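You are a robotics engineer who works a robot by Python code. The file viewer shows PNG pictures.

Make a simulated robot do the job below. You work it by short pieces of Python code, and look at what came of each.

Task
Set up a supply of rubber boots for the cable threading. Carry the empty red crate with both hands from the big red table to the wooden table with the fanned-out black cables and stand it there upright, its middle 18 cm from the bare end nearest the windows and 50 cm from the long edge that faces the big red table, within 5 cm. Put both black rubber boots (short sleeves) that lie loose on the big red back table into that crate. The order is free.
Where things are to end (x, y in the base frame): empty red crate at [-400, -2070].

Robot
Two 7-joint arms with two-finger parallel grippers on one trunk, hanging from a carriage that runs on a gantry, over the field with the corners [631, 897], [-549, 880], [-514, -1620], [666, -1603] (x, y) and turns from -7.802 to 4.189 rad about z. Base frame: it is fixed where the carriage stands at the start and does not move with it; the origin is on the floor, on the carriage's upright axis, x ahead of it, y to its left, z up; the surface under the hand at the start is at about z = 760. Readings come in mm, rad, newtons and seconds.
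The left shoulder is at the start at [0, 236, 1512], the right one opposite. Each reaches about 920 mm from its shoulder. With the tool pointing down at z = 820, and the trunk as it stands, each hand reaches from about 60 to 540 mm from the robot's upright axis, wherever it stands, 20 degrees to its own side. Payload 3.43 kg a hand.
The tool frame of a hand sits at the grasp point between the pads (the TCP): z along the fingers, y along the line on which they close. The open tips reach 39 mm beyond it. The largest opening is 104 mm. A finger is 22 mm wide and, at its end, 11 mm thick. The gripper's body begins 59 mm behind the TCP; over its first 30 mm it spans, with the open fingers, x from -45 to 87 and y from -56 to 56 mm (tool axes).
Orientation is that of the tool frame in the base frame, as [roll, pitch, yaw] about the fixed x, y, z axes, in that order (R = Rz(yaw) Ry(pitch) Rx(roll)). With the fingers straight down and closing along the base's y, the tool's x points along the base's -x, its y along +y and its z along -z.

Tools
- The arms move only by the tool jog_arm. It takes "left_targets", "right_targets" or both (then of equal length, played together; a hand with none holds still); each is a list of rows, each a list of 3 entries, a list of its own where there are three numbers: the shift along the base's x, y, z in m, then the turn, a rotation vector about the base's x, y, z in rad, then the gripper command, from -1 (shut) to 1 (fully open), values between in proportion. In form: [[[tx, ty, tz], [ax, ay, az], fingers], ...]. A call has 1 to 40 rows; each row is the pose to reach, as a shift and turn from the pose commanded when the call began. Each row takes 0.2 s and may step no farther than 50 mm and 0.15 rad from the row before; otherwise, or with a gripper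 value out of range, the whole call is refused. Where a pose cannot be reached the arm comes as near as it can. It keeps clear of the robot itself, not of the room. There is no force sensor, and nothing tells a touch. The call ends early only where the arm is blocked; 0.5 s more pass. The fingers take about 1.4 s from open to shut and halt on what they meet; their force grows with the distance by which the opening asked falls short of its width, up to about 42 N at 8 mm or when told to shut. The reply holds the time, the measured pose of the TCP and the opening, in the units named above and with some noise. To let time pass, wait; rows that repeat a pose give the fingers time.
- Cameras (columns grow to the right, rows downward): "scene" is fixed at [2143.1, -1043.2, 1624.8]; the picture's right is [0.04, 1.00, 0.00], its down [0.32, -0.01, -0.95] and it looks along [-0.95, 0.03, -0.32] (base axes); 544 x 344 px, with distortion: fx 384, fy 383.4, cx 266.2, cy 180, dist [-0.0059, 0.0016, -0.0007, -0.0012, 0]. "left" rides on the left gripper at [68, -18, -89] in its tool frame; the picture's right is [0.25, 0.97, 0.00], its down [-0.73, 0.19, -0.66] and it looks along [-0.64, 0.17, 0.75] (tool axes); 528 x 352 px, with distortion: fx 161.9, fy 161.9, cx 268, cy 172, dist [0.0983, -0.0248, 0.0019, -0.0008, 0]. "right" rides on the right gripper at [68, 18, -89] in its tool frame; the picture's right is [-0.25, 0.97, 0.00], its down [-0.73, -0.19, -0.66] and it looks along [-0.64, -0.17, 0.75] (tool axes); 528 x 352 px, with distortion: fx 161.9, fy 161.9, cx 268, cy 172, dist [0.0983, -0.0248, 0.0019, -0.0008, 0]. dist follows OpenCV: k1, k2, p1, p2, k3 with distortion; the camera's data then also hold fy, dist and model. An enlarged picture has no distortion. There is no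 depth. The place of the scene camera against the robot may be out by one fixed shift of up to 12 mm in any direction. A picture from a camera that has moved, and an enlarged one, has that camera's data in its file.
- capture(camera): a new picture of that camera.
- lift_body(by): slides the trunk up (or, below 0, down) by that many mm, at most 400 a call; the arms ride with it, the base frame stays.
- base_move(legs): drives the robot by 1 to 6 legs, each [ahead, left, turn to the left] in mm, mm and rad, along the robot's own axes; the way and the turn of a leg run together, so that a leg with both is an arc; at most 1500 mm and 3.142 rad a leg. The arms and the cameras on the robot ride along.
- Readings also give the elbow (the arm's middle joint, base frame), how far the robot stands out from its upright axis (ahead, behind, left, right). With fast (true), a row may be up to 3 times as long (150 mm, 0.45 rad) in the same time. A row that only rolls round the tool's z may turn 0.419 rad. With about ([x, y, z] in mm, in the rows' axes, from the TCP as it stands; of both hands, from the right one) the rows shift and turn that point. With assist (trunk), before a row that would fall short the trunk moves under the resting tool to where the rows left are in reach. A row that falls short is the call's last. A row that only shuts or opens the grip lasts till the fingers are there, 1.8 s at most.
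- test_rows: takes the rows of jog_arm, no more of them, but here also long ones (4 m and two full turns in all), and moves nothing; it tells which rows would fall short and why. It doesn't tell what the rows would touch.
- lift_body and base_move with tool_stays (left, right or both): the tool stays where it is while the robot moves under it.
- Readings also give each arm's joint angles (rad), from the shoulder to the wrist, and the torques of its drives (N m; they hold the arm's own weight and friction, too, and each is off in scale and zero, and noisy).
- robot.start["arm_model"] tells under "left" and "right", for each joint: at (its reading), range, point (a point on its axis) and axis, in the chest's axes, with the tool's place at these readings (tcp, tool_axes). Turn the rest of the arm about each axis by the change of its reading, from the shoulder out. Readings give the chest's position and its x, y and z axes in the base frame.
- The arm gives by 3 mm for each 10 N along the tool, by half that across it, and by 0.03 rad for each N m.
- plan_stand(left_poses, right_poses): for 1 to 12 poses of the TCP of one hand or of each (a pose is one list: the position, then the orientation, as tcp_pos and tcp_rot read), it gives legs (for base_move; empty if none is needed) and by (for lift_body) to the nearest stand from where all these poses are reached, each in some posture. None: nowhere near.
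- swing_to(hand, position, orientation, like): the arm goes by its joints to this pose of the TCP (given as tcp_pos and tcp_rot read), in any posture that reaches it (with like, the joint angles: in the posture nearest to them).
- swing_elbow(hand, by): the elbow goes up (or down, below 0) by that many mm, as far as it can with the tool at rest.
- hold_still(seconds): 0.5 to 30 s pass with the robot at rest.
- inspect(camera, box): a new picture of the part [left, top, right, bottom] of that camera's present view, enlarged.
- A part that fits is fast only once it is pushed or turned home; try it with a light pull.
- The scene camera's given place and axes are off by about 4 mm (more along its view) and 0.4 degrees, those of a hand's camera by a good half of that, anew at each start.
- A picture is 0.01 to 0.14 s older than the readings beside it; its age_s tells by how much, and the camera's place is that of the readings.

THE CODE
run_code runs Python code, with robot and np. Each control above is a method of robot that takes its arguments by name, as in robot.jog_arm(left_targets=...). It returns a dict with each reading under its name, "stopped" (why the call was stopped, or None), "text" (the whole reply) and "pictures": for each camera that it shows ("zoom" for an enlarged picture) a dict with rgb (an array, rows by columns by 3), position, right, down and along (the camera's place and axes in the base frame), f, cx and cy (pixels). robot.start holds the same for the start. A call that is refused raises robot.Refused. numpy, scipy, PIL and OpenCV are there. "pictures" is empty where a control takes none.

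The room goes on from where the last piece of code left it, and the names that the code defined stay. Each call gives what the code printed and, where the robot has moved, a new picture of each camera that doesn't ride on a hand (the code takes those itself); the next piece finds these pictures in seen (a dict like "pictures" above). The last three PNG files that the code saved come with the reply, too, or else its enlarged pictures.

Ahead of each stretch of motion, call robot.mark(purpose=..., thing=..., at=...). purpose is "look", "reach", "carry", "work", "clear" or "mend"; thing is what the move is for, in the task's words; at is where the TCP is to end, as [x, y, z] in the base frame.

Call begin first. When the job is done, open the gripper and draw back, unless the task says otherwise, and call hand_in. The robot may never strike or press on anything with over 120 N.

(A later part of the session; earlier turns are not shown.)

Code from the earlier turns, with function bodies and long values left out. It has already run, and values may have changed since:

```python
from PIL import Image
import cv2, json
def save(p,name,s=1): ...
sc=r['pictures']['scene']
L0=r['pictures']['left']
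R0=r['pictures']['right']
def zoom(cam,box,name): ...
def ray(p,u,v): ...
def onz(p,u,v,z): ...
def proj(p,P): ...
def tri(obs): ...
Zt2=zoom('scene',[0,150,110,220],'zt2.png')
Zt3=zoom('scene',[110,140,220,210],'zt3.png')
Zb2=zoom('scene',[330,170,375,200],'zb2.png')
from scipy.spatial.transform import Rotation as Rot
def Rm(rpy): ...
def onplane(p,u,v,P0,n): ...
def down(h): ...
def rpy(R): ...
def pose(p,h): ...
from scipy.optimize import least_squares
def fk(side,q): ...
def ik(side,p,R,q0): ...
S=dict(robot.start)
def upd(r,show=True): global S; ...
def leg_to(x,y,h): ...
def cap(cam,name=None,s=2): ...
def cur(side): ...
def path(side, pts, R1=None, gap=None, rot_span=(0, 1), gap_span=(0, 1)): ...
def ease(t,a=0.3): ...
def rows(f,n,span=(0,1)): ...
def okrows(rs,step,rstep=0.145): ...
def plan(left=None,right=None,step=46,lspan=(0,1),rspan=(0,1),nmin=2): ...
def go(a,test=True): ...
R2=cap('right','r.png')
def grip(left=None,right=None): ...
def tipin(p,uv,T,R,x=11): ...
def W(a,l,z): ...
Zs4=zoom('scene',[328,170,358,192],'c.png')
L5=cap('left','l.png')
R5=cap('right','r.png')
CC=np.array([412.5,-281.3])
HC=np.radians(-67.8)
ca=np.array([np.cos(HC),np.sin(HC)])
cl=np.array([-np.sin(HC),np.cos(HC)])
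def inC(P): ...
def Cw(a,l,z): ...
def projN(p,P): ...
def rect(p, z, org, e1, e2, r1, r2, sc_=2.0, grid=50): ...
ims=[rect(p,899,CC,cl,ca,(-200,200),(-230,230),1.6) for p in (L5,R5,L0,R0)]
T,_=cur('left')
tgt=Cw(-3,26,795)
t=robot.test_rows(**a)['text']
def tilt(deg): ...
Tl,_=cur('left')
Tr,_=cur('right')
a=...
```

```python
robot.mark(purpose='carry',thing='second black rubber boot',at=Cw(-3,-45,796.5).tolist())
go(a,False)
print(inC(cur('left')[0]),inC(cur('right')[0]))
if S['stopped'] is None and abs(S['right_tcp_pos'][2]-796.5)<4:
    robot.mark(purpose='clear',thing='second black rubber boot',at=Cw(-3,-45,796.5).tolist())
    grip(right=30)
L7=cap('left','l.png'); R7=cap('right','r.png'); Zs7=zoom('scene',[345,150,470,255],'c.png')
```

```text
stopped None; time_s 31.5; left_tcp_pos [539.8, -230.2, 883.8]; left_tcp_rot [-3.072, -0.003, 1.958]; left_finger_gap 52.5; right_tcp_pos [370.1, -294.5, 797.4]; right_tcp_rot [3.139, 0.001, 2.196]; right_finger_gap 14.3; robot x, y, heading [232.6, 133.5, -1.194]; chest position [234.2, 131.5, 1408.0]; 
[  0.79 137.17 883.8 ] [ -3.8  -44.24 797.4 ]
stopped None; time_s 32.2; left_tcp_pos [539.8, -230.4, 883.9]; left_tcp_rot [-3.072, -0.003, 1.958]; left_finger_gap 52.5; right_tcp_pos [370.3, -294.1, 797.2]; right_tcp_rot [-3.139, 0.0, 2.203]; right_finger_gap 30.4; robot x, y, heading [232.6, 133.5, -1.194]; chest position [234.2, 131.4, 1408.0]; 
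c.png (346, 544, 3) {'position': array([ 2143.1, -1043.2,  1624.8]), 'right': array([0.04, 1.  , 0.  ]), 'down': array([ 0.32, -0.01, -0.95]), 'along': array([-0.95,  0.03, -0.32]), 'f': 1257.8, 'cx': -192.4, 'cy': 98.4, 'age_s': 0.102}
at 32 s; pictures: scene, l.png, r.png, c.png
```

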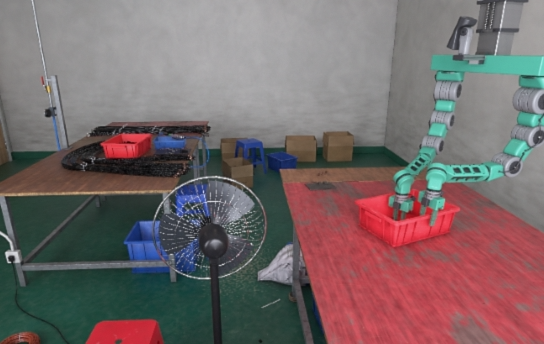

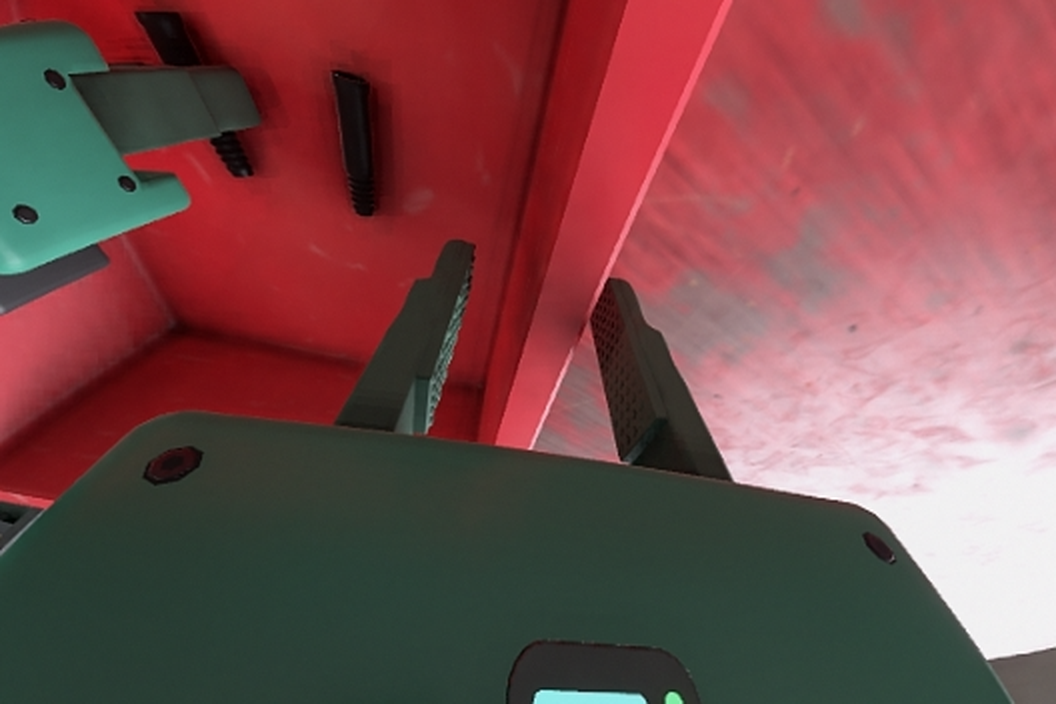

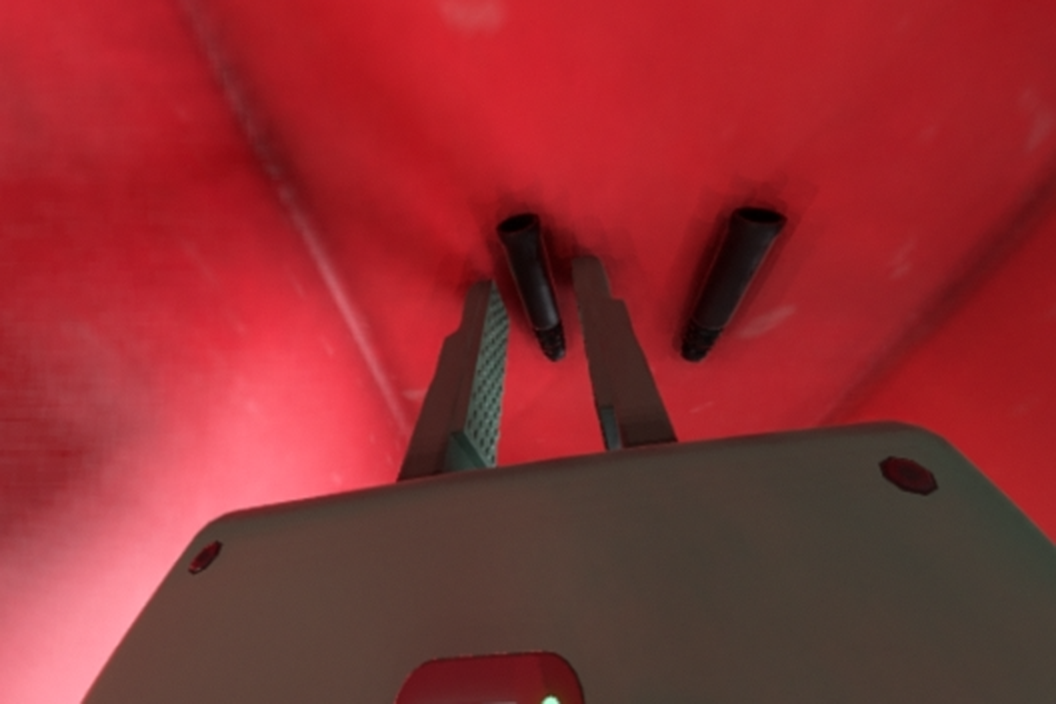

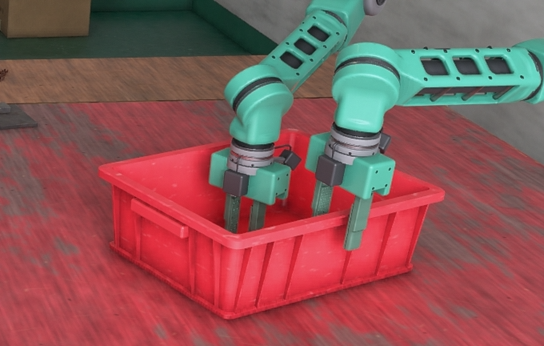

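```python
for z in (894,897): print(z,'left wall inner',[inC(onz(L7,u/2,v/2,z)) for u,v in [(628,0),(562,220),(497,440)]],'outer',[inC(onz(L7,u/2,v/2,z)) for u,v in [(725,0),(625,225),(530,445)]])
Tr,_=cur('right')
tgt=Cw(1,-147,884)
robot.mark(purpose='reach',thing='empty red crate',at=tgt.tolist())
a=plan(right=path('right',[Cw(-3,-45,880),Cw(0,-70,965),Cw(1,-149,975),Cw(1,-148.5,930),tgt],tilt(4),52,rot_span=(0.15,0.75),gap_span=(0.08,0.5)),step=40)
t=robot.test_rows(**a)['text']; print(t)
if 'every row' in t: go(a,False)
print(inC(cur('right')[0]),S['right_joint angles'])
L8=cap('left','l.png'); R8=cap('right','r.png'); Zs8=zoom('scene',[345,150,470,255],'c.png')
```

```text
894 left wall inner [array([-75.18, 133.59, 894.  ]), array([-38.95, 133.82, 894.  ]), array([ 59.7 , 135.19, 894.  ])] outer [array([-78.73, 148.72, 894.  ]), array([-41.86, 148.92, 894.  ]), array([ 58.38, 149.78, 894.  ])]
897 left wall inner [array([-74.85, 133.3 , 897.  ]), array([-39.95, 133.53, 897.  ]), array([ 55.06, 134.84, 897.  ])] outer [array([-78.26, 147.88, 897.  ]), array([-42.76, 148.07, 897.  ]), array([ 53.79, 148.89, 897.  ])]
every row is in reach
stopped None; time_s 35.0; left_tcp_pos [539.8, -230.4, 884.0]; left_tcp_rot [-3.072, -0.003, 1.958]; left_finger_gap 52.5; right_tcp_pos [276.8, -339.6, 882.2]; right_tcp_rot [3.069, -0.002, 1.96]; right_finger_gap 51.7; robot x, y, heading [232.6, 133.5, -1.194]; chest position [234.2, 131.4, 1408.0]; 
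[   2.71 -147.67  882.2 ] [-0.188, -0.105, 0.541, 1.183, 2.571, 1.965, 2.674]
c.png (346, 544, 3) {'position': array([ 2143.1, -1043.2,  1624.8]), 'right': array([0.04, 1.  , 0.  ]), 'down': array([ 0.32, -0.01, -0.95]), 'along': array([-0.95,  0.03, -0.32]), 'f': 1257.8, 'cx': -192.4, 'cy': 98.4, 'age_s': 0.11}
at 35 s; pictures: scene, l.png, r.png, c.png
```

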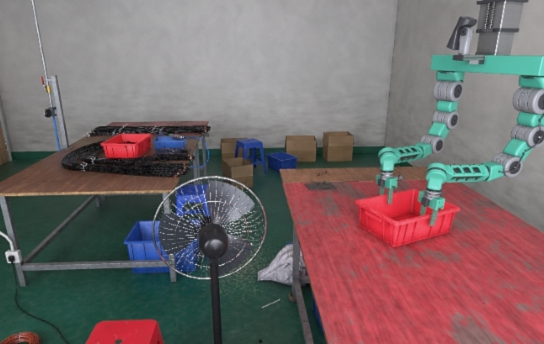

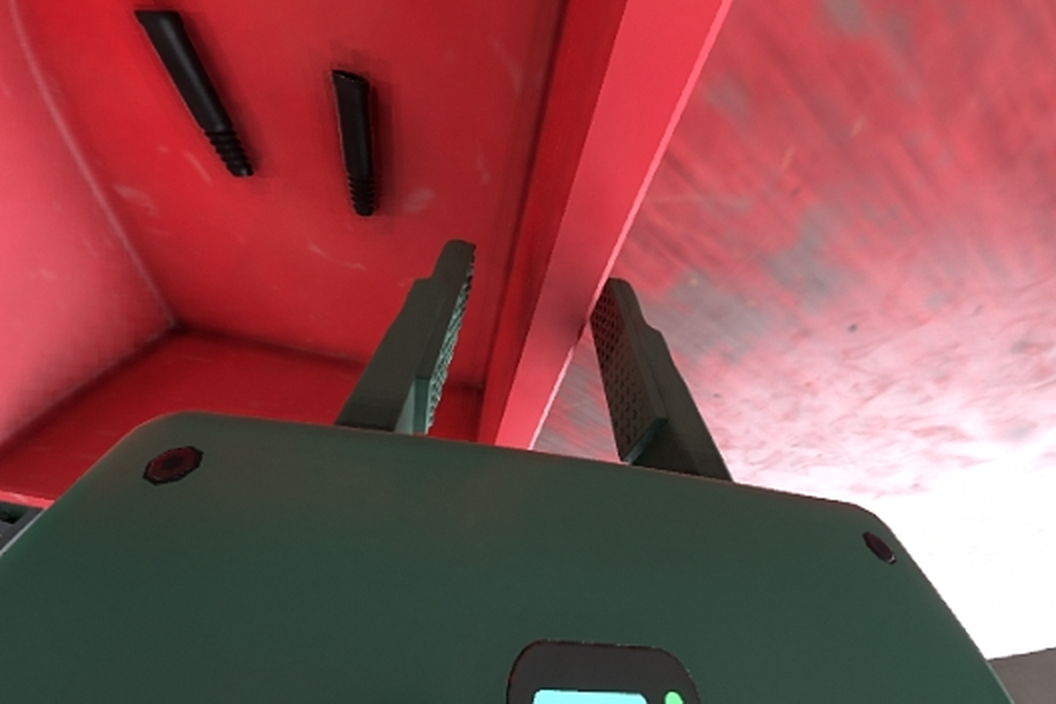

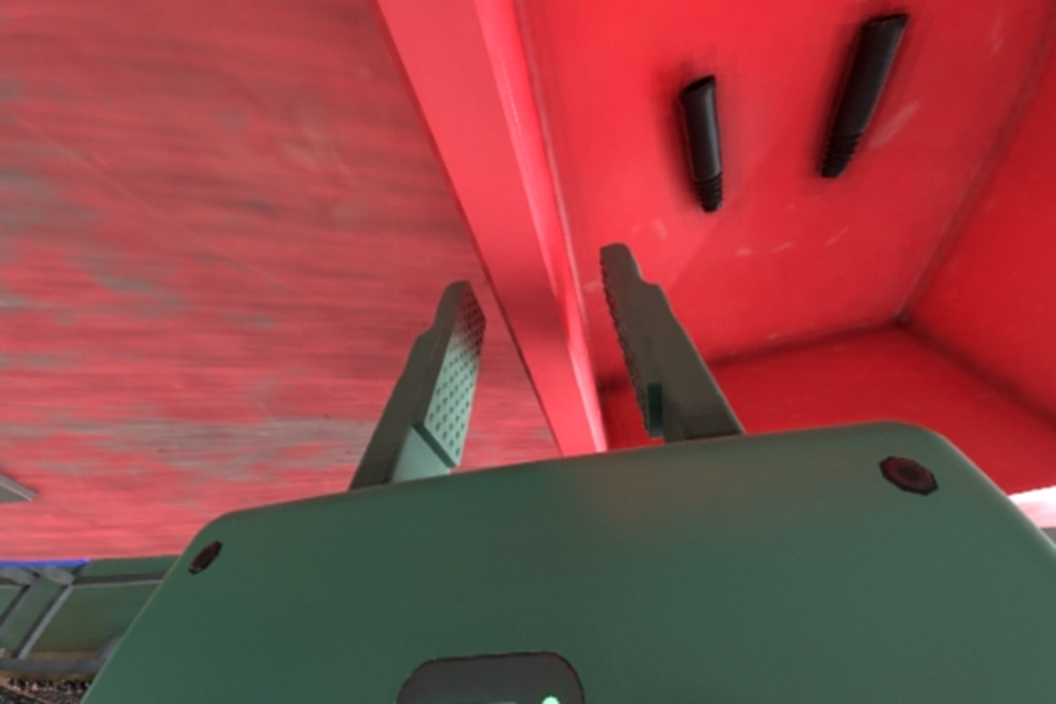

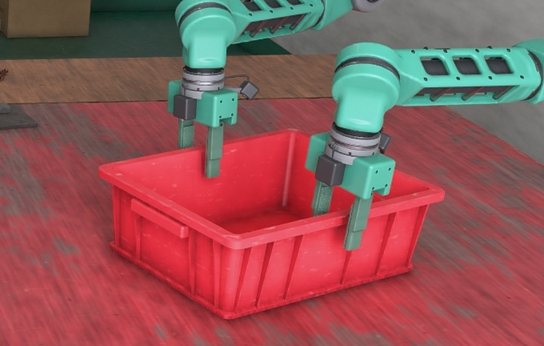

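```python
z=896
print('right wall inner',[inC(onz(R8,u/2,v/2,z)) for u,v in [(473,0),(535,220),(596,450)]],'outer',[inC(onz(R8,u/2,v/2,z)) for u,v in [(378,0),(466,220),(562,455)]])
Tr,Rr=cur('right'); Tl,Rl=cur('left')
print('right tips',tipin(R8,(469/2,282/2),Tr,Rr),tipin(R8,(601/2,249/2),Tr,Rr))
print('left tips',tipin(L8,(475/2,245/2),Tl,Rl),tipin(L8,(609/2,279/2),Tl,Rl))
print('rim in right tool',[Rr.T@(onz(R8,u/2,v/2,z)-Tr) for u,v in [(565,335),(510,330)]])
print('rim in left tool',[Rl.T@(onz(L8,u/2,v/2,z)-Tl) for u,v in [(529,330),(586,320)]])
```

```text
right wall inner [array([ -73.02, -140.08,  896.  ]), array([ -37.03, -139.16,  896.  ]), array([  68.73, -138.84,  896.  ])] outer [array([ -76.48, -154.71,  896.  ]), array([ -41.46, -154.95,  896.  ]), array([  67.25, -154.07,  896.  ])]
right tips [ 11.   -24.96  20.44] [11.   27.05 21.34]
left tips [ 11.   -26.52  25.35] [11.   26.73 23.96]
rim in right tool [array([  2.61,   9.55, -13.14]), array([  9.84,  -6.34, -14.28])]
rim in left tool [array([  5.86,  -4.03, -11.73]), array([ 14.64,  11.33, -12.77])]
at 35 s; pictures: none, as the robot has not moved
```

```python
d=(np.r_[cl,0]*0.0025).tolist()
robot.mark(purpose='reach',thing='empty red crate',at=Cw(1,139.5,884).tolist())
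go({'left_targets':[[d,[0,0,0],34/52-1],[d,[0,0,0],-1]],'right_targets':[[[0,0,0],[0,0,0],34/52-1],[[0,0,0],[0,0,0],-1]]},False)
Tl0,_=cur('left'); Tr0,_=cur('right'); print(inC(Tl0),inC(Tr0)); tq0=(S['left_joint torques'],S['right_joint torques'])
L9=cap('left'); R9=cap('right')
if 11<S['left_finger_gap']<23 and 11<S['right_finger_gap']<23:
    robot.mark(purpose='carry',thing='empty red crate',at=(Tl0+[0,0,100]).tolist())
    go(plan(left=path('left',[Tl0+[0,0,100]]),right=path('right',[Tr0+[0,0,100]]),step=22),False)
    print(tq0,S['left_joint torques'],S['right_joint torques'])
L10=cap('left','l.png'); R10=cap('right','r.png'); Zs10=zoom('scene',[345,140,470,255],'c.png')
```

```text
stopped None; time_s 36.3; left_tcp_pos [542.2, -229.9, 884.0]; left_tcp_rot [-3.063, -0.001, 1.962]; left_finger_gap 18.2; right_tcp_pos [277.1, -339.3, 881.9]; right_tcp_rot [3.062, -0.001, 1.965]; right_finger_gap 18.5; robot x, y, heading [232.6, 133.5, -1.194]; chest position [234.3, 131.5, 1408.0]; 
[  1.42 139.51 884.  ] [   2.54 -147.28  881.9 ]
stopped None; time_s 38.2; left_tcp_pos [541.6, -229.9, 984.5]; left_tcp_rot [-3.056, -0.002, 1.961]; left_finger_gap 18.2; right_tcp_pos [276.1, -339.2, 984.7]; right_tcp_rot [3.064, 0.001, 1.964]; right_finger_gap 18.5; robot x, y, heading [232.6, 133.5, -1.194]; chest position [234.6, 132.3, 1410.0]; 
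([-1.01, 11.34, 13.38, 8.39, 0.2, 0.02, -0.4], [0.44, 14.63, 15.15, 9.41, -0.24, 0.08, 0.06]) [-1.78, 12.32, 14.51, 8.58, -0.35, -0.36, -0.46] [0.62, 16.71, 17.47, 10.64, 0.05, -0.12, 0.0]
c.png (346, 544, 3) {'position': array([ 2143.1, -1043.2,  1624.8]), 'right': array([0.04, 1.  , 0.  ]), 'down': array([ 0.32, -0.01, -0.95]), 'along': array([-0.95,  0.03, -0.32]), 'f': 1148.7, 'cx': -152.2, 'cy': 119.8, 'age_s': 0.102}
at 38 s; pictures: scene, l.png, r.png, c.png
```

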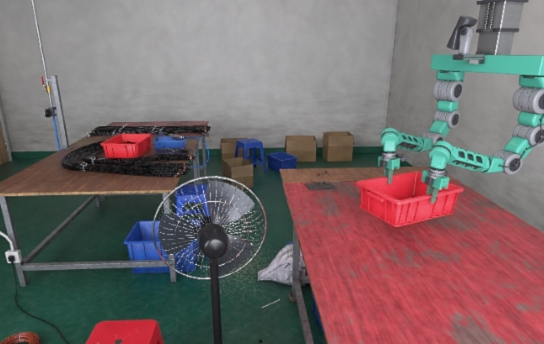

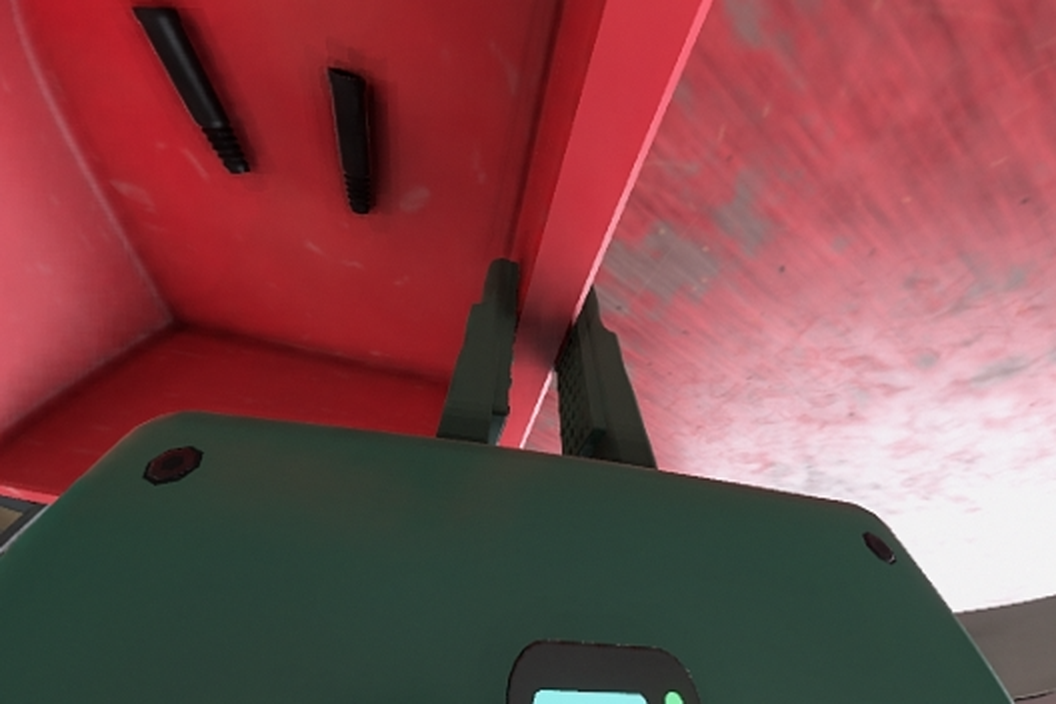

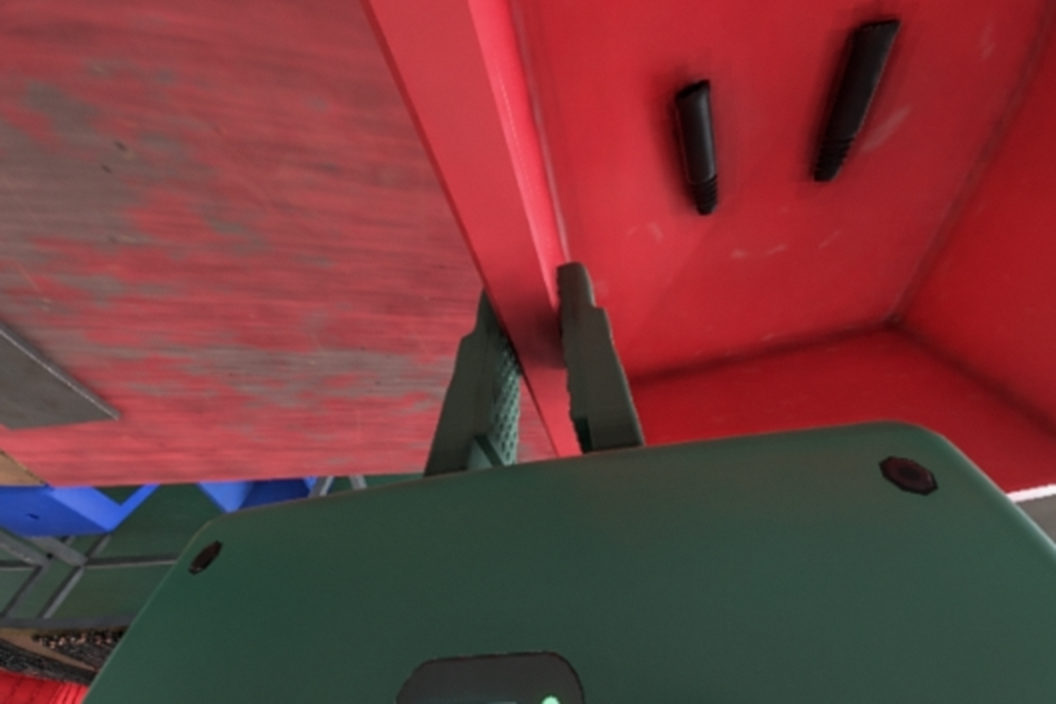

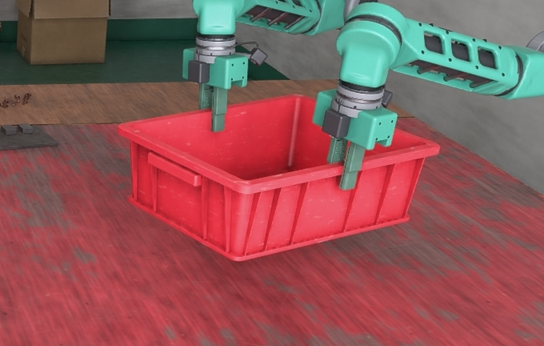

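```python
Zt4=zoom('scene',[150,155,205,200],'a.png')
Image.fromarray(R2['rgb'][240:330,0:135]).resize((810,540),Image.LANCZOS).save('b.png')
print('corner',tri([(R2,114/2,559/2),(Zt3,308,247)]))
x,y,h=S['robot x, y, heading']; mid=(cur('left')[0]+cur('right')[0])/2
rel=np.array([[np.cos(h),np.sin(h)],[-np.sin(h),np.cos(h)]])@(mid[:2]-[x,y]); print(mid,rel,inC(mid))
dv=cur('left')[0]-cur('right')[0]; print(np.degrees(np.arctan2(dv[1],dv[0])),np.degrees(h)+90)
ims=[rect(sc,z,np.array([0,0.]),np.array([0,1.]),np.array([1.,0]),(-2500,-1450),(-850,-100),0.9,100) for z in (765,)]
Image.fromarray(ims[0]).save('c.png')
```

```text
a.png (346, 544, 3) {'position': array([ 2143.1, -1043.2,  1624.8]), 'right': array([0.04, 1.  , 0.  ]), 'down': array([ 0.32, -0.01, -0.95]), 'along': array([-0.95,  0.03, -0.32]), 'f': 2946.0, 'cx': 951.8, 'cy': 191.7, 'age_s': 0.102}
corner (array([ -228.93, -1565.92,   757.43]), [7.8, 7.8])
[ 408.85 -284.55  984.6 ] [453.57  10.07] [  1.63  -4.61 984.6 ]
22.37579331139174 21.588839261379704
at 38 s; pictures: a.png, b.png, c.png
```

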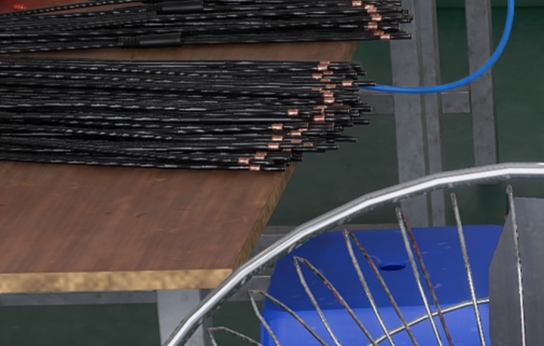

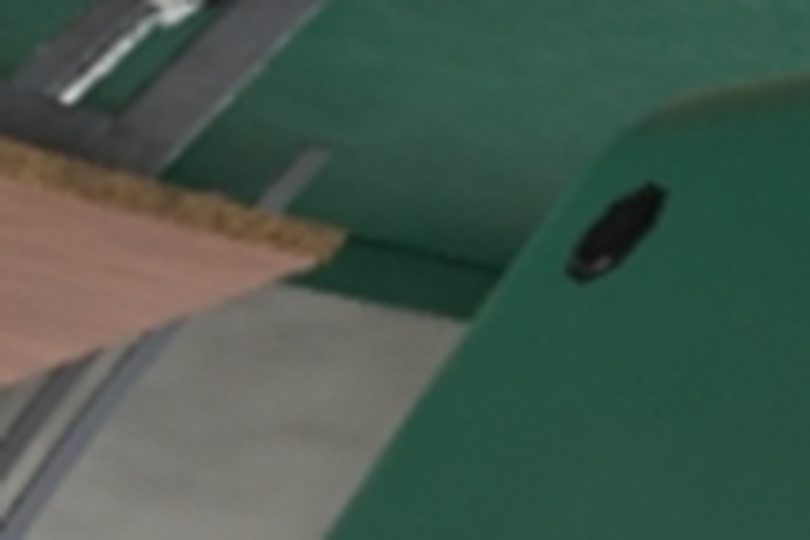

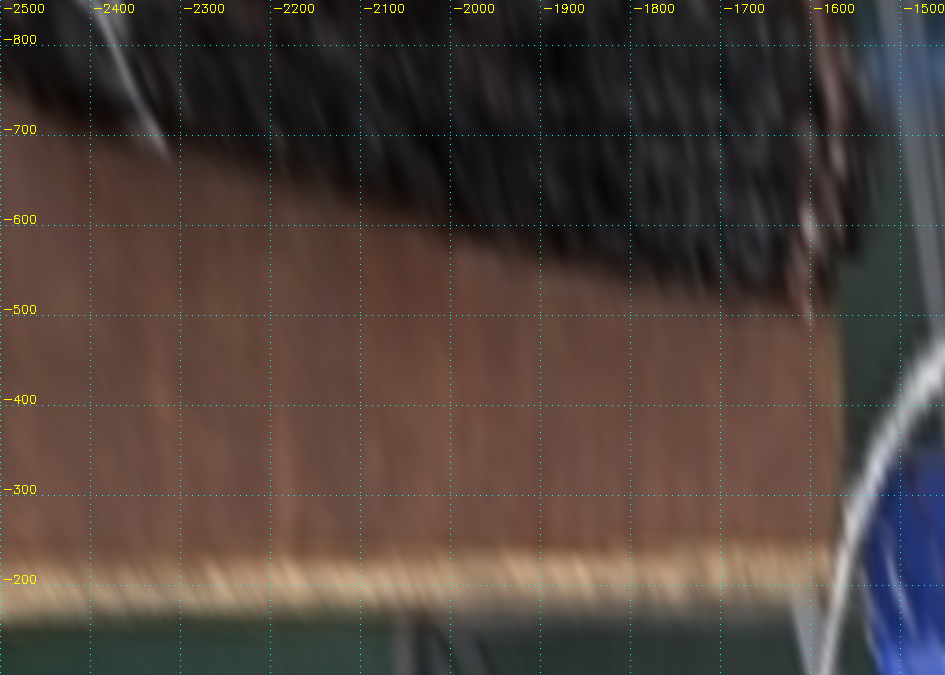

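```python
lg=np.array(leg_to(-404,-1611,-1.566)); print(lg)
robot.mark(purpose='carry',thing='empty red crate',at=[-250,-2065,985])
r=upd(robot.base_move(legs=[(lg/2).tolist(),(lg/2).tolist()]))
L11=cap('left','l.png'); R11=cap('right','r.png'); Zs11=zoom('scene',[30,120,210,235],'c.png')
```

```text
[1601.34 -961.41   -0.37]
stopped None; time_s 47.7; left_tcp_pos [-233.8, -2065.6, 983.8]; left_tcp_rot [-3.063, -0.001, 1.588]; left_finger_gap 18.2; right_tcp_pos [-520.8, -2071.6, 983.7]; right_tcp_rot [3.061, 0.003, 1.589]; right_finger_gap 18.5; robot x, y, heading [-386.4, -1616.0, -1.571]; chest position [-389.3, -1617.0, 1408.8]; 
c.png (346, 544, 3) {'position': array([ 2143.1, -1043.2,  1624.8]), 'right': array([0.04, 1.  , 0.  ]), 'down': array([ 0.32, -0.01, -0.95]), 'along': array([-0.95,  0.03, -0.32]), 'f': 1151.3, 'cx': 710.1, 'cy': 179.9, 'age_s': 0.103}
at 48 s; pictures: scene, l.png, r.png, c.png
```

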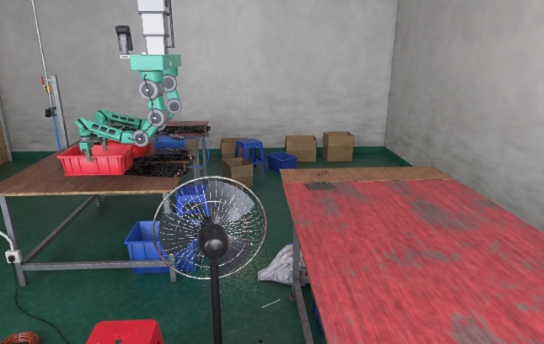

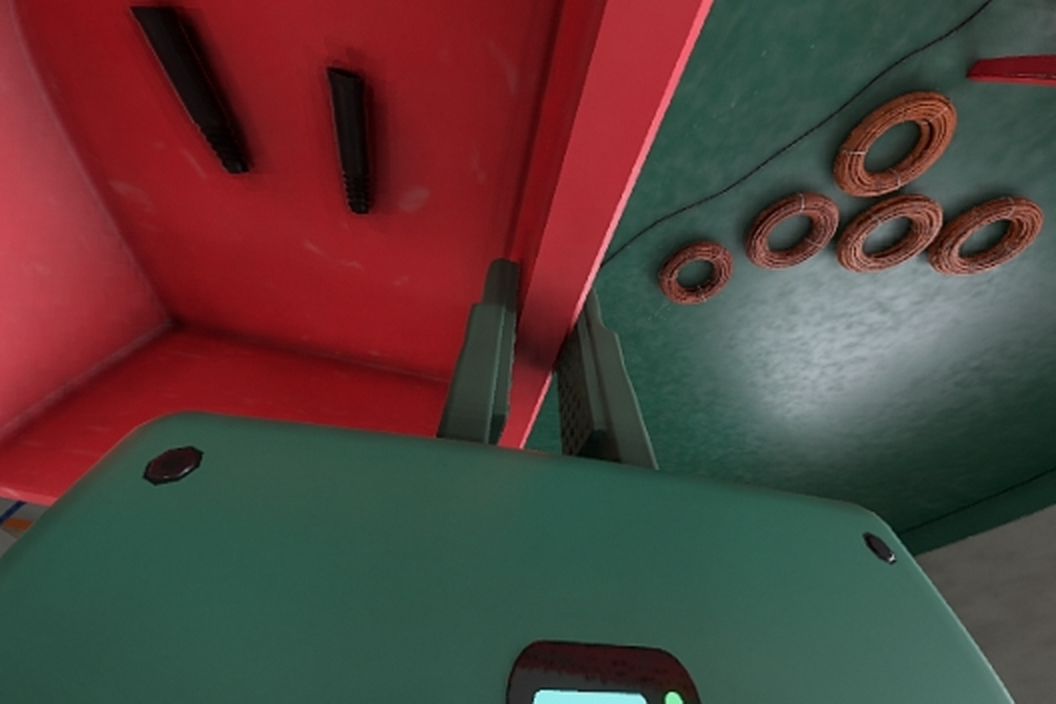

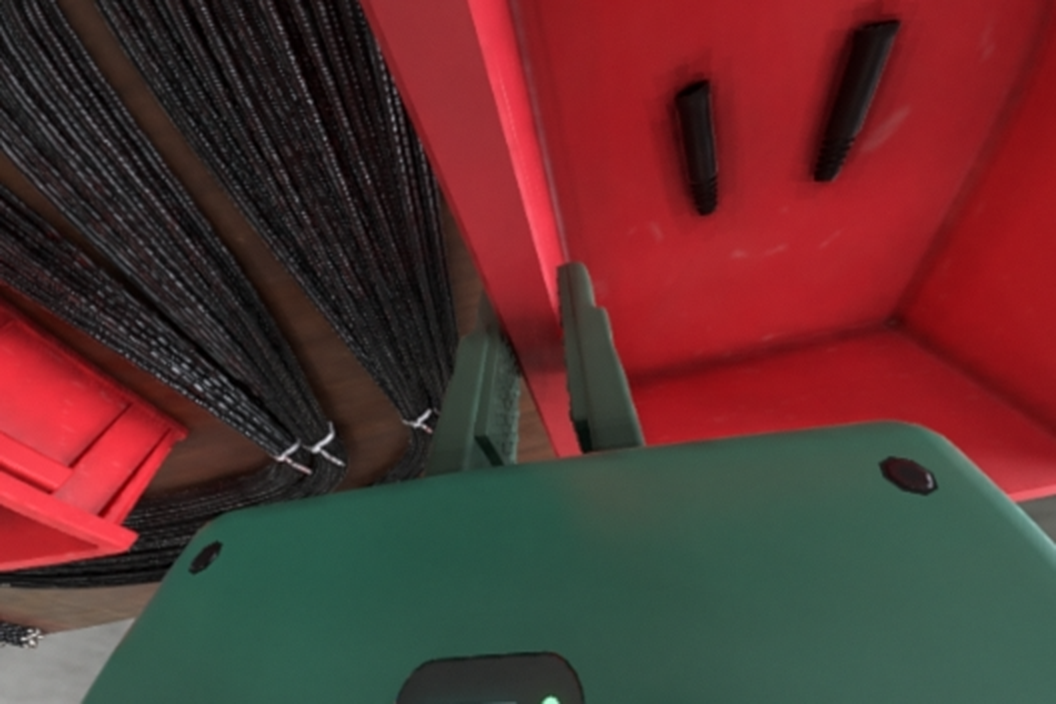

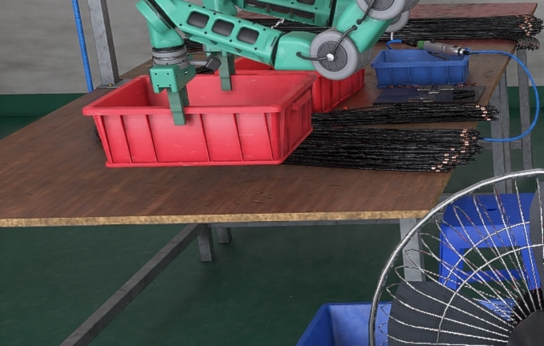

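```python
ZRt=zoom('right',[110,170,240,260],'a.png'); Zs12=zoom('scene',[52,130,142,186],'b.png')
Image.fromarray(Zt2['rgb'][0:130,360:544]).resize((920,650),Image.LANCZOS).save('c.png')
```

```text
a.png (354, 528, 3) {'position': array([ -513. , -2002.3,  1075.6]), 'right': array([ 0.97, -0.24,  0.08]), 'down': array([-0.23, -0.73,  0.64]), 'along': array([-0.1 , -0.64, -0.76]), 'f': 656.0, 'cx': 619.0, 'cy': 8.4, 'age_s': 0.1}
b.png (346, 544, 3) {'position': array([ 2143.1, -1043.2,  1624.8]), 'right': array([0.04, 1.  , 0.  ]), 'down': array([ 0.32, -0.01, -0.95]), 'along': array([-0.95,  0.03, -0.32]), 'f': 2320.7, 'cx': 1294.0, 'cy': 305.5, 'age_s': 0.103}
at 48 s; pictures: a.png, b.png, c.png
```

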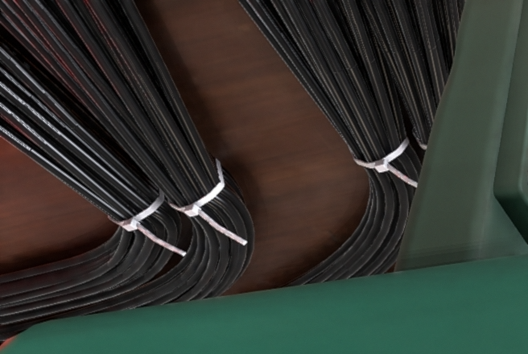

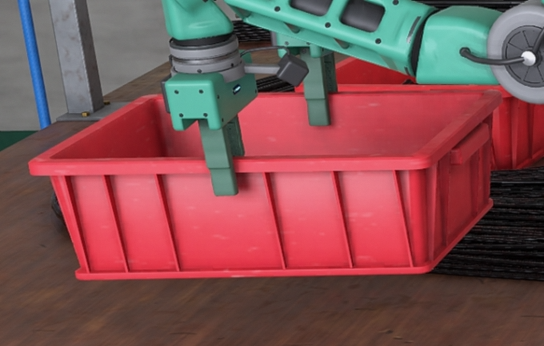

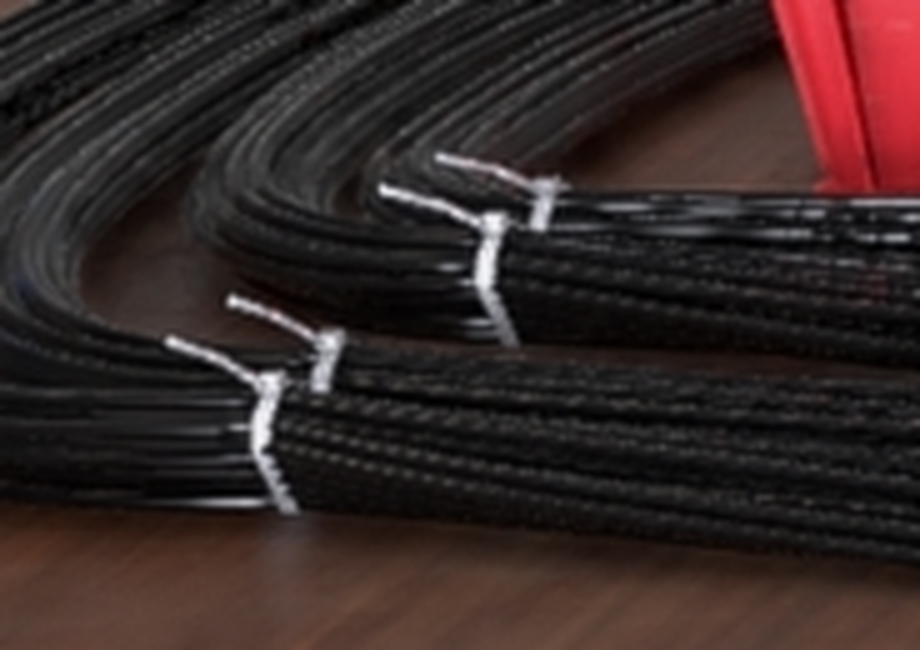

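```python
Tl,Rl=cur('left'); Tr,Rr=cur('right')
known=[(Zb2,(303,171),[-251.5,-355.8,765.5]),(Zb2,(402,194),[-202.6,-313.4,767]),(Zb2,(156,170),[-256.3,-444.2,765.3]),
       (Zs12,(226,194),Tl+Rl@[0,18,24.5]),(Zs12,(320,124),Tr+Rr@[0,18,24.5]),
       (Zs4,(218,215),np.array([-289.6,-434.5,788.7])+Rm([3.138,0.006,2.89])@[-11,-19,26.5]),
       (Zs10,(347,189),np.array([541.6,-229.9,984.5])+Rm([-3.056,-0.002,1.961])@[0,18,24.5]),
       (Zs10,(218,131),np.array([276.1,-339.2,984.7])+Rm([3.064,0.001,1.964])@[0,18,24.5])]
def corr(p,x):
    q=dict(p); Q=Rot.from_rotvec(x[:3]).as_matrix()
    for k in('right','down','along'): q[k]=Q@p[k]
    q['position']=p['position']+x[3:]; return q
def res(x):
    o=[]
    for p,uv,P in known:
        a_,d=ray(corr(p,x),*uv); e=np.array(P)-a_; o+=list((e-d*(e@d))/1.5)
    return np.r_[o,x[:3]/0.007,x[3:]/8]
sol=least_squares(res,np.zeros(6),x_scale=[.001]*3+[1]*3); xs=sol.x; print(np.degrees(xs[:3]),xs[3:],(sol.fun[:-6]*1.5).reshape(-1,3).round(1))
Z2=corr(Zt2,xs); Z3=corr(Zt3,xs)
f5=lambda u,v:(360+(u+.5)/5-.5,(v+.5)/5-.5)
for nm,a_,b_ in [('t4 tail',(438,157),(185,254)),('t4 head',(545,186),(132,224)),('t3 tail',(382,189),(246,243)),('t3 head',(493,219),(193,210)),('t2 head',(331,342),(382,166)),('t3 foot',(514,345),(218,160))]:
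    print(nm,tri([(Z2,*f5(*a_)),(ZRt,*b_)]))
print('corner',tri([(R2,54.3,283.7),(corr(Zt4,xs),232,270)]))
print('feet',onz(corr(sc,xs),68/3,857/3,0),onz(corr(sc,xs),520/3,845/3,0))
for z in (745,750,755,760):
    print(z,'edge',[onz(Z2,*uv,z)[:2] for uv in [(0,215),(543,204)]],[onz(Z3,*uv,z)[:2] for uv in [(305,247),(345,185)]],'cables',[onz(Z3,*uv,z)[:2] for uv in [(0,166),(140,174),(320,184)]])
print('cable edge by right cam',[onz(R11,u/2,v/2,755) for u,v in [(440,205),(450,280),(456,330)]])
```

```text
[-0.12 -0.09 -0.02] [ 4.09  2.48 -5.94] [[ 0.1  1.4  0.9]
 [-0.  -0.4 -0.3]
 [-0.5 -1.8  0.3]
 [-0.5  1.   0.2]
 [ 0.5 -1.  -0.2]
 [ 0.3  0.8 -0.2]
 [ 0.1 -0.  -0.2]
 [ 0.3  0.2 -0.7]]
t4 tail (array([ -882.23, -2340.27,   816.22]), [1.6, 1.6])
t4 head (array([ -920.55, -2323.12,   795.27]), [1.1, 1.1])
t3 tail (array([ -835.12, -2339.39,   818.45]), [1.8, 1.8])
t3 head (array([ -870.15, -2320.11,   797.79]), [0.9, 0.9])
t2 head (array([ -730.32, -2316.93,   797.57]), [1.9, 1.9])
t3 foot (array([ -869.65, -2319.9 ,   755.52]), [1.5, 1.5])
corner (array([ -222.54, -1566.88,   760.24]), [4.0, 4.0])
feet [ -311.37 -2722.6      0.  ] [ -321.08 -1638.15     0.  ]
745 edge [array([ -233.9 , -2674.22]), array([ -245.64, -1975.74])] [array([ -255.92, -1577.1 ]), array([ -520.55, -1570.  ])] cables [array([ -636.02, -2111.14]), array([ -586.84, -1886.96]), array([ -526.88, -1607.73])]
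750 edge [array([ -220.28, -2664.87]), array([ -231.95, -1970.39])] [array([ -242.17, -1574.03]), array([ -505.29, -1566.97])] cables [array([ -620.09, -2105.02]), array([ -571.19, -1882.12]), array([ -511.58, -1604.48])]
755 edge [array([ -206.66, -2655.52]), array([ -218.26, -1965.04])] [array([ -228.42, -1570.96]), array([ -490.02, -1563.94])] cables [array([ -604.17, -2098.89]), array([ -555.55, -1877.28]), array([ -496.28, -1601.24])]
760 edge [array([ -193.03, -2646.18]), array([ -204.57, -1959.69])] [array([ -214.67, -1567.89]), array([ -474.76, -1560.91])] cables [array([ -588.24, -2092.77]), array([ -539.91, -1872.44]), array([ -480.98, -1597.99])]
cable edge by right cam [array([ -597.67, -2081.86,   755.  ]), array([ -620.35, -2154.72,   755.  ]), array([ -640.79, -2219.29,   755.  ])]
at 48 s; pictures: none, as the robot has not moved
```

```python
Tl,_=cur('left'); Tr,_=cur('right'); mid=(Tl+Tr)/2; D=np.array([-397,-2069,876.8])-mid; print(D)
robot.mark(purpose='carry',thing='empty red crate',at=(Tl+D).tolist())
fz=[0.04,0.14,0.30,0.48,0.65,0.79,0.89,0.95,0.98,1.0]; fx=[0.05,0.2,0.45,0.7,0.9,1,1,1,1,1]
rs=[[[D[0]*b/1000,D[1]*b/1000,D[2]*c/1000],[0,0,0],-1] for b,c in zip(fx,fz)]
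print(S['left_joint torques'],S['right_joint torques'])
t=robot.test_rows(left_targets=rs,right_targets=rs)['text']; print(t)
if 'every row' in t: go({'left_targets':rs,'right_targets':rs},False)
print(S['left_joint torques'],S['right_joint torques'])
L13=cap('left','l.png'); R13=cap('right','r.png'); Zs13=zoom('scene',[52,144,142,200],'b.png')
```

```text
[ -19.7    -0.4  -106.95]
[-1.85, 11.89, 14.46, 7.99, -0.05, -0.39, -0.39] [-0.42, 17.1, 18.14, 10.85, 0.24, 0.03, -0.02]
every row is in reach
stopped None; time_s 50.1; left_tcp_pos [-254.3, -2068.8, 884.2]; left_tcp_rot [-3.06, 0.003, 1.585]; left_finger_gap 18.2; right_tcp_pos [-542.1, -2073.9, 883.2]; right_tcp_rot [3.055, 0.003, 1.588]; right_finger_gap 18.5; robot x, y, heading [-386.5, -1616.2, -1.571]; chest position [-389.2, -1617.5, 1409.2]; 
[-2.68, 7.44, 9.27, 5.19, 0.26, 0.48, -0.44] [-1.21, 12.43, 12.9, 7.6, 0.5, -0.16, -0.1]
b.png (346, 544, 3) {'position': array([ 2143.1, -1043.2,  1624.8]), 'right': array([0.04, 1.  , 0.  ]), 'down': array([ 0.32, -0.01, -0.95]), 'along': array([-0.95,  0.03, -0.32]), 'f': 2320.7, 'cx': 1294.0, 'cy': 220.8, 'age_s': 0.087}
at 50 s; pictures: scene, l.png, r.png, b.png
```

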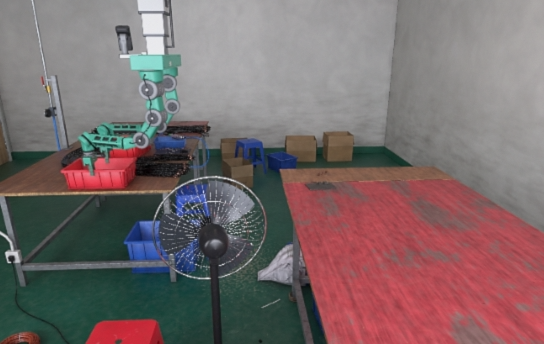

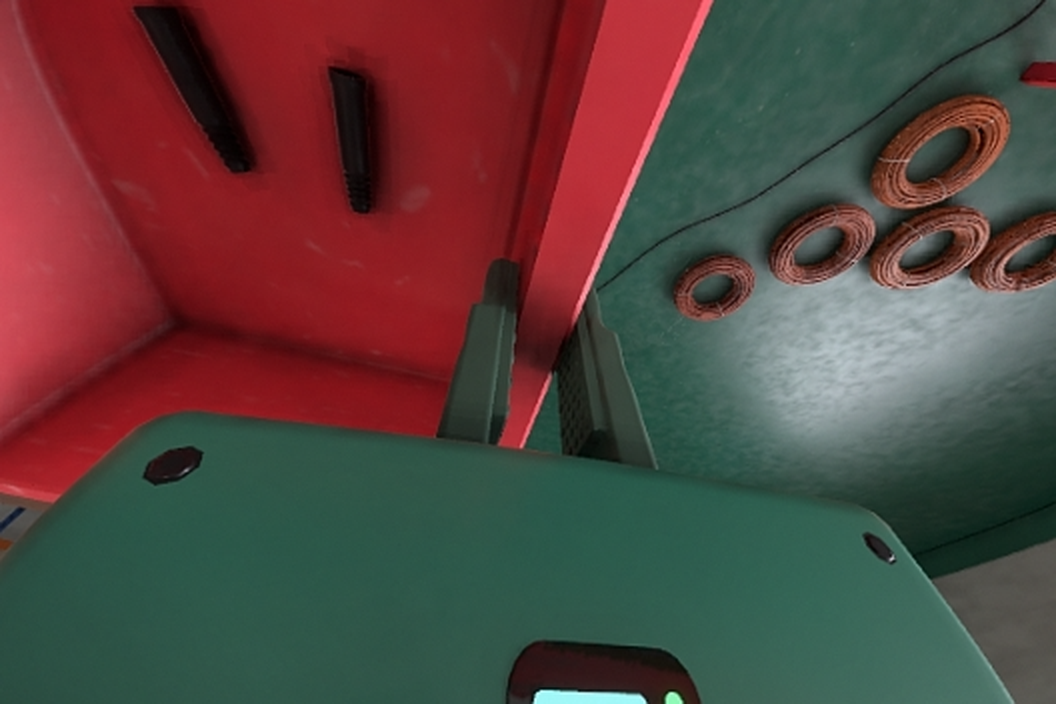

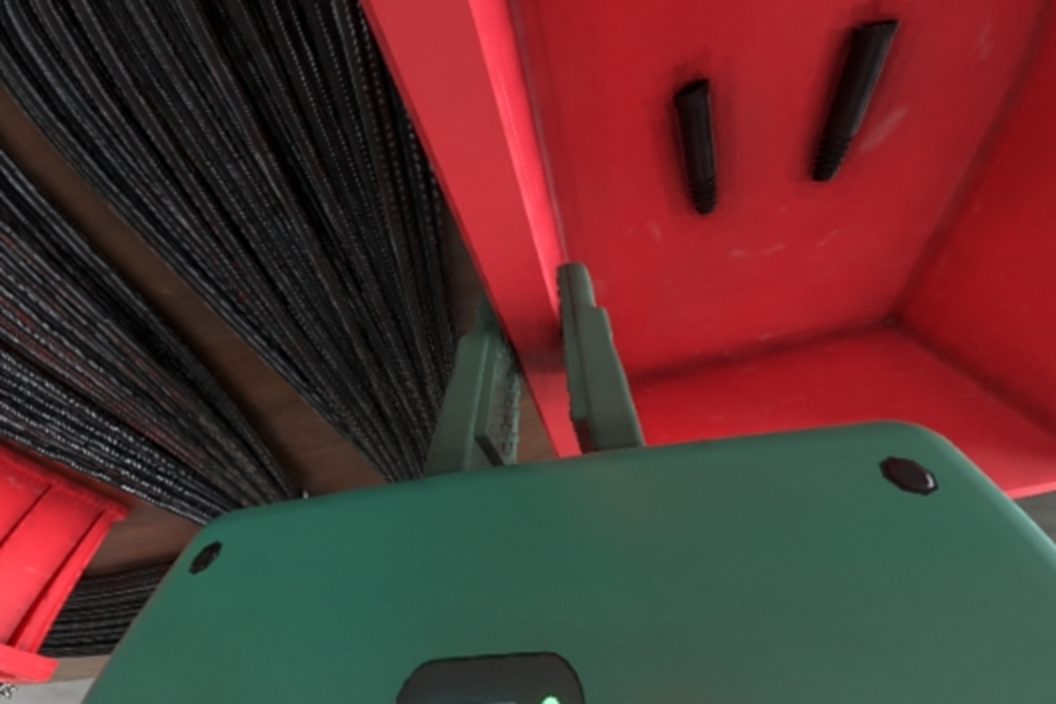

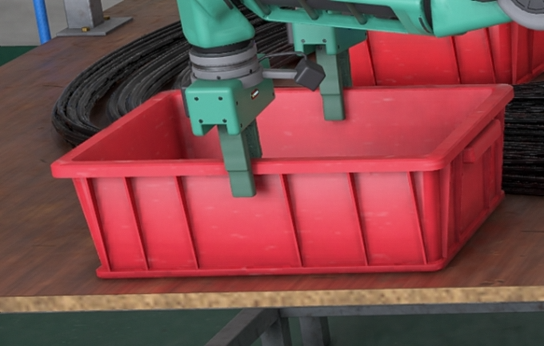

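```python
Tl,_=cur('left')
robot.mark(purpose='clear',thing='empty red crate',at=(Tl+[0,25,150]).tolist())
o=52/52-1
rs=[[[0,0,0.004],[0,0,0],-1],[[0,0,0.004],[0,0,0],o]]
for z,y,g in [(0.018,0,0.15),(0.045,0,0.4),(0.08,0.003,0.65),(0.115,0.011,0.9),(0.14,0.019,1),(0.153,0.024,1),(0.157,0.025,1)]:
    rs.append([[0,y,z],[0,0,0],g])
t=robot.test_rows(left_targets=rs,right_targets=rs)['text']; print(t)
if 'every row' in t: go({'left_targets':rs,'right_targets':rs},False)
L14=cap('left','l.png'); R14=cap('right','r.png'); Zs14=zoom('scene',[52,140,172,205],'b.png')
```

```text
every row is in reach
stopped None; time_s 53.2; left_tcp_pos [-253.7, -2041.0, 1034.2]; left_tcp_rot [-3.058, -0.002, 1.587]; left_finger_gap 103.6; right_tcp_pos [-541.8, -2046.8, 1036.0]; right_tcp_rot [3.063, 0.001, 1.586]; right_finger_gap 103.5; robot x, y, heading [-386.5, -1616.3, -1.571]; chest position [-388.6, -1618.2, 1408.8]; 
b.png (346, 544, 3) {'position': array([ 2143.1, -1043.2,  1624.8]), 'right': array([0.04, 1.  , 0.  ]), 'down': array([ 0.32, -0.01, -0.95]), 'along': array([-0.95,  0.03, -0.32]), 'f': 1741.0, 'cx': 970.7, 'cy': 206.5, 'age_s': 0.112}
at 53 s; pictures: scene, l.png, r.png, b.png
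```

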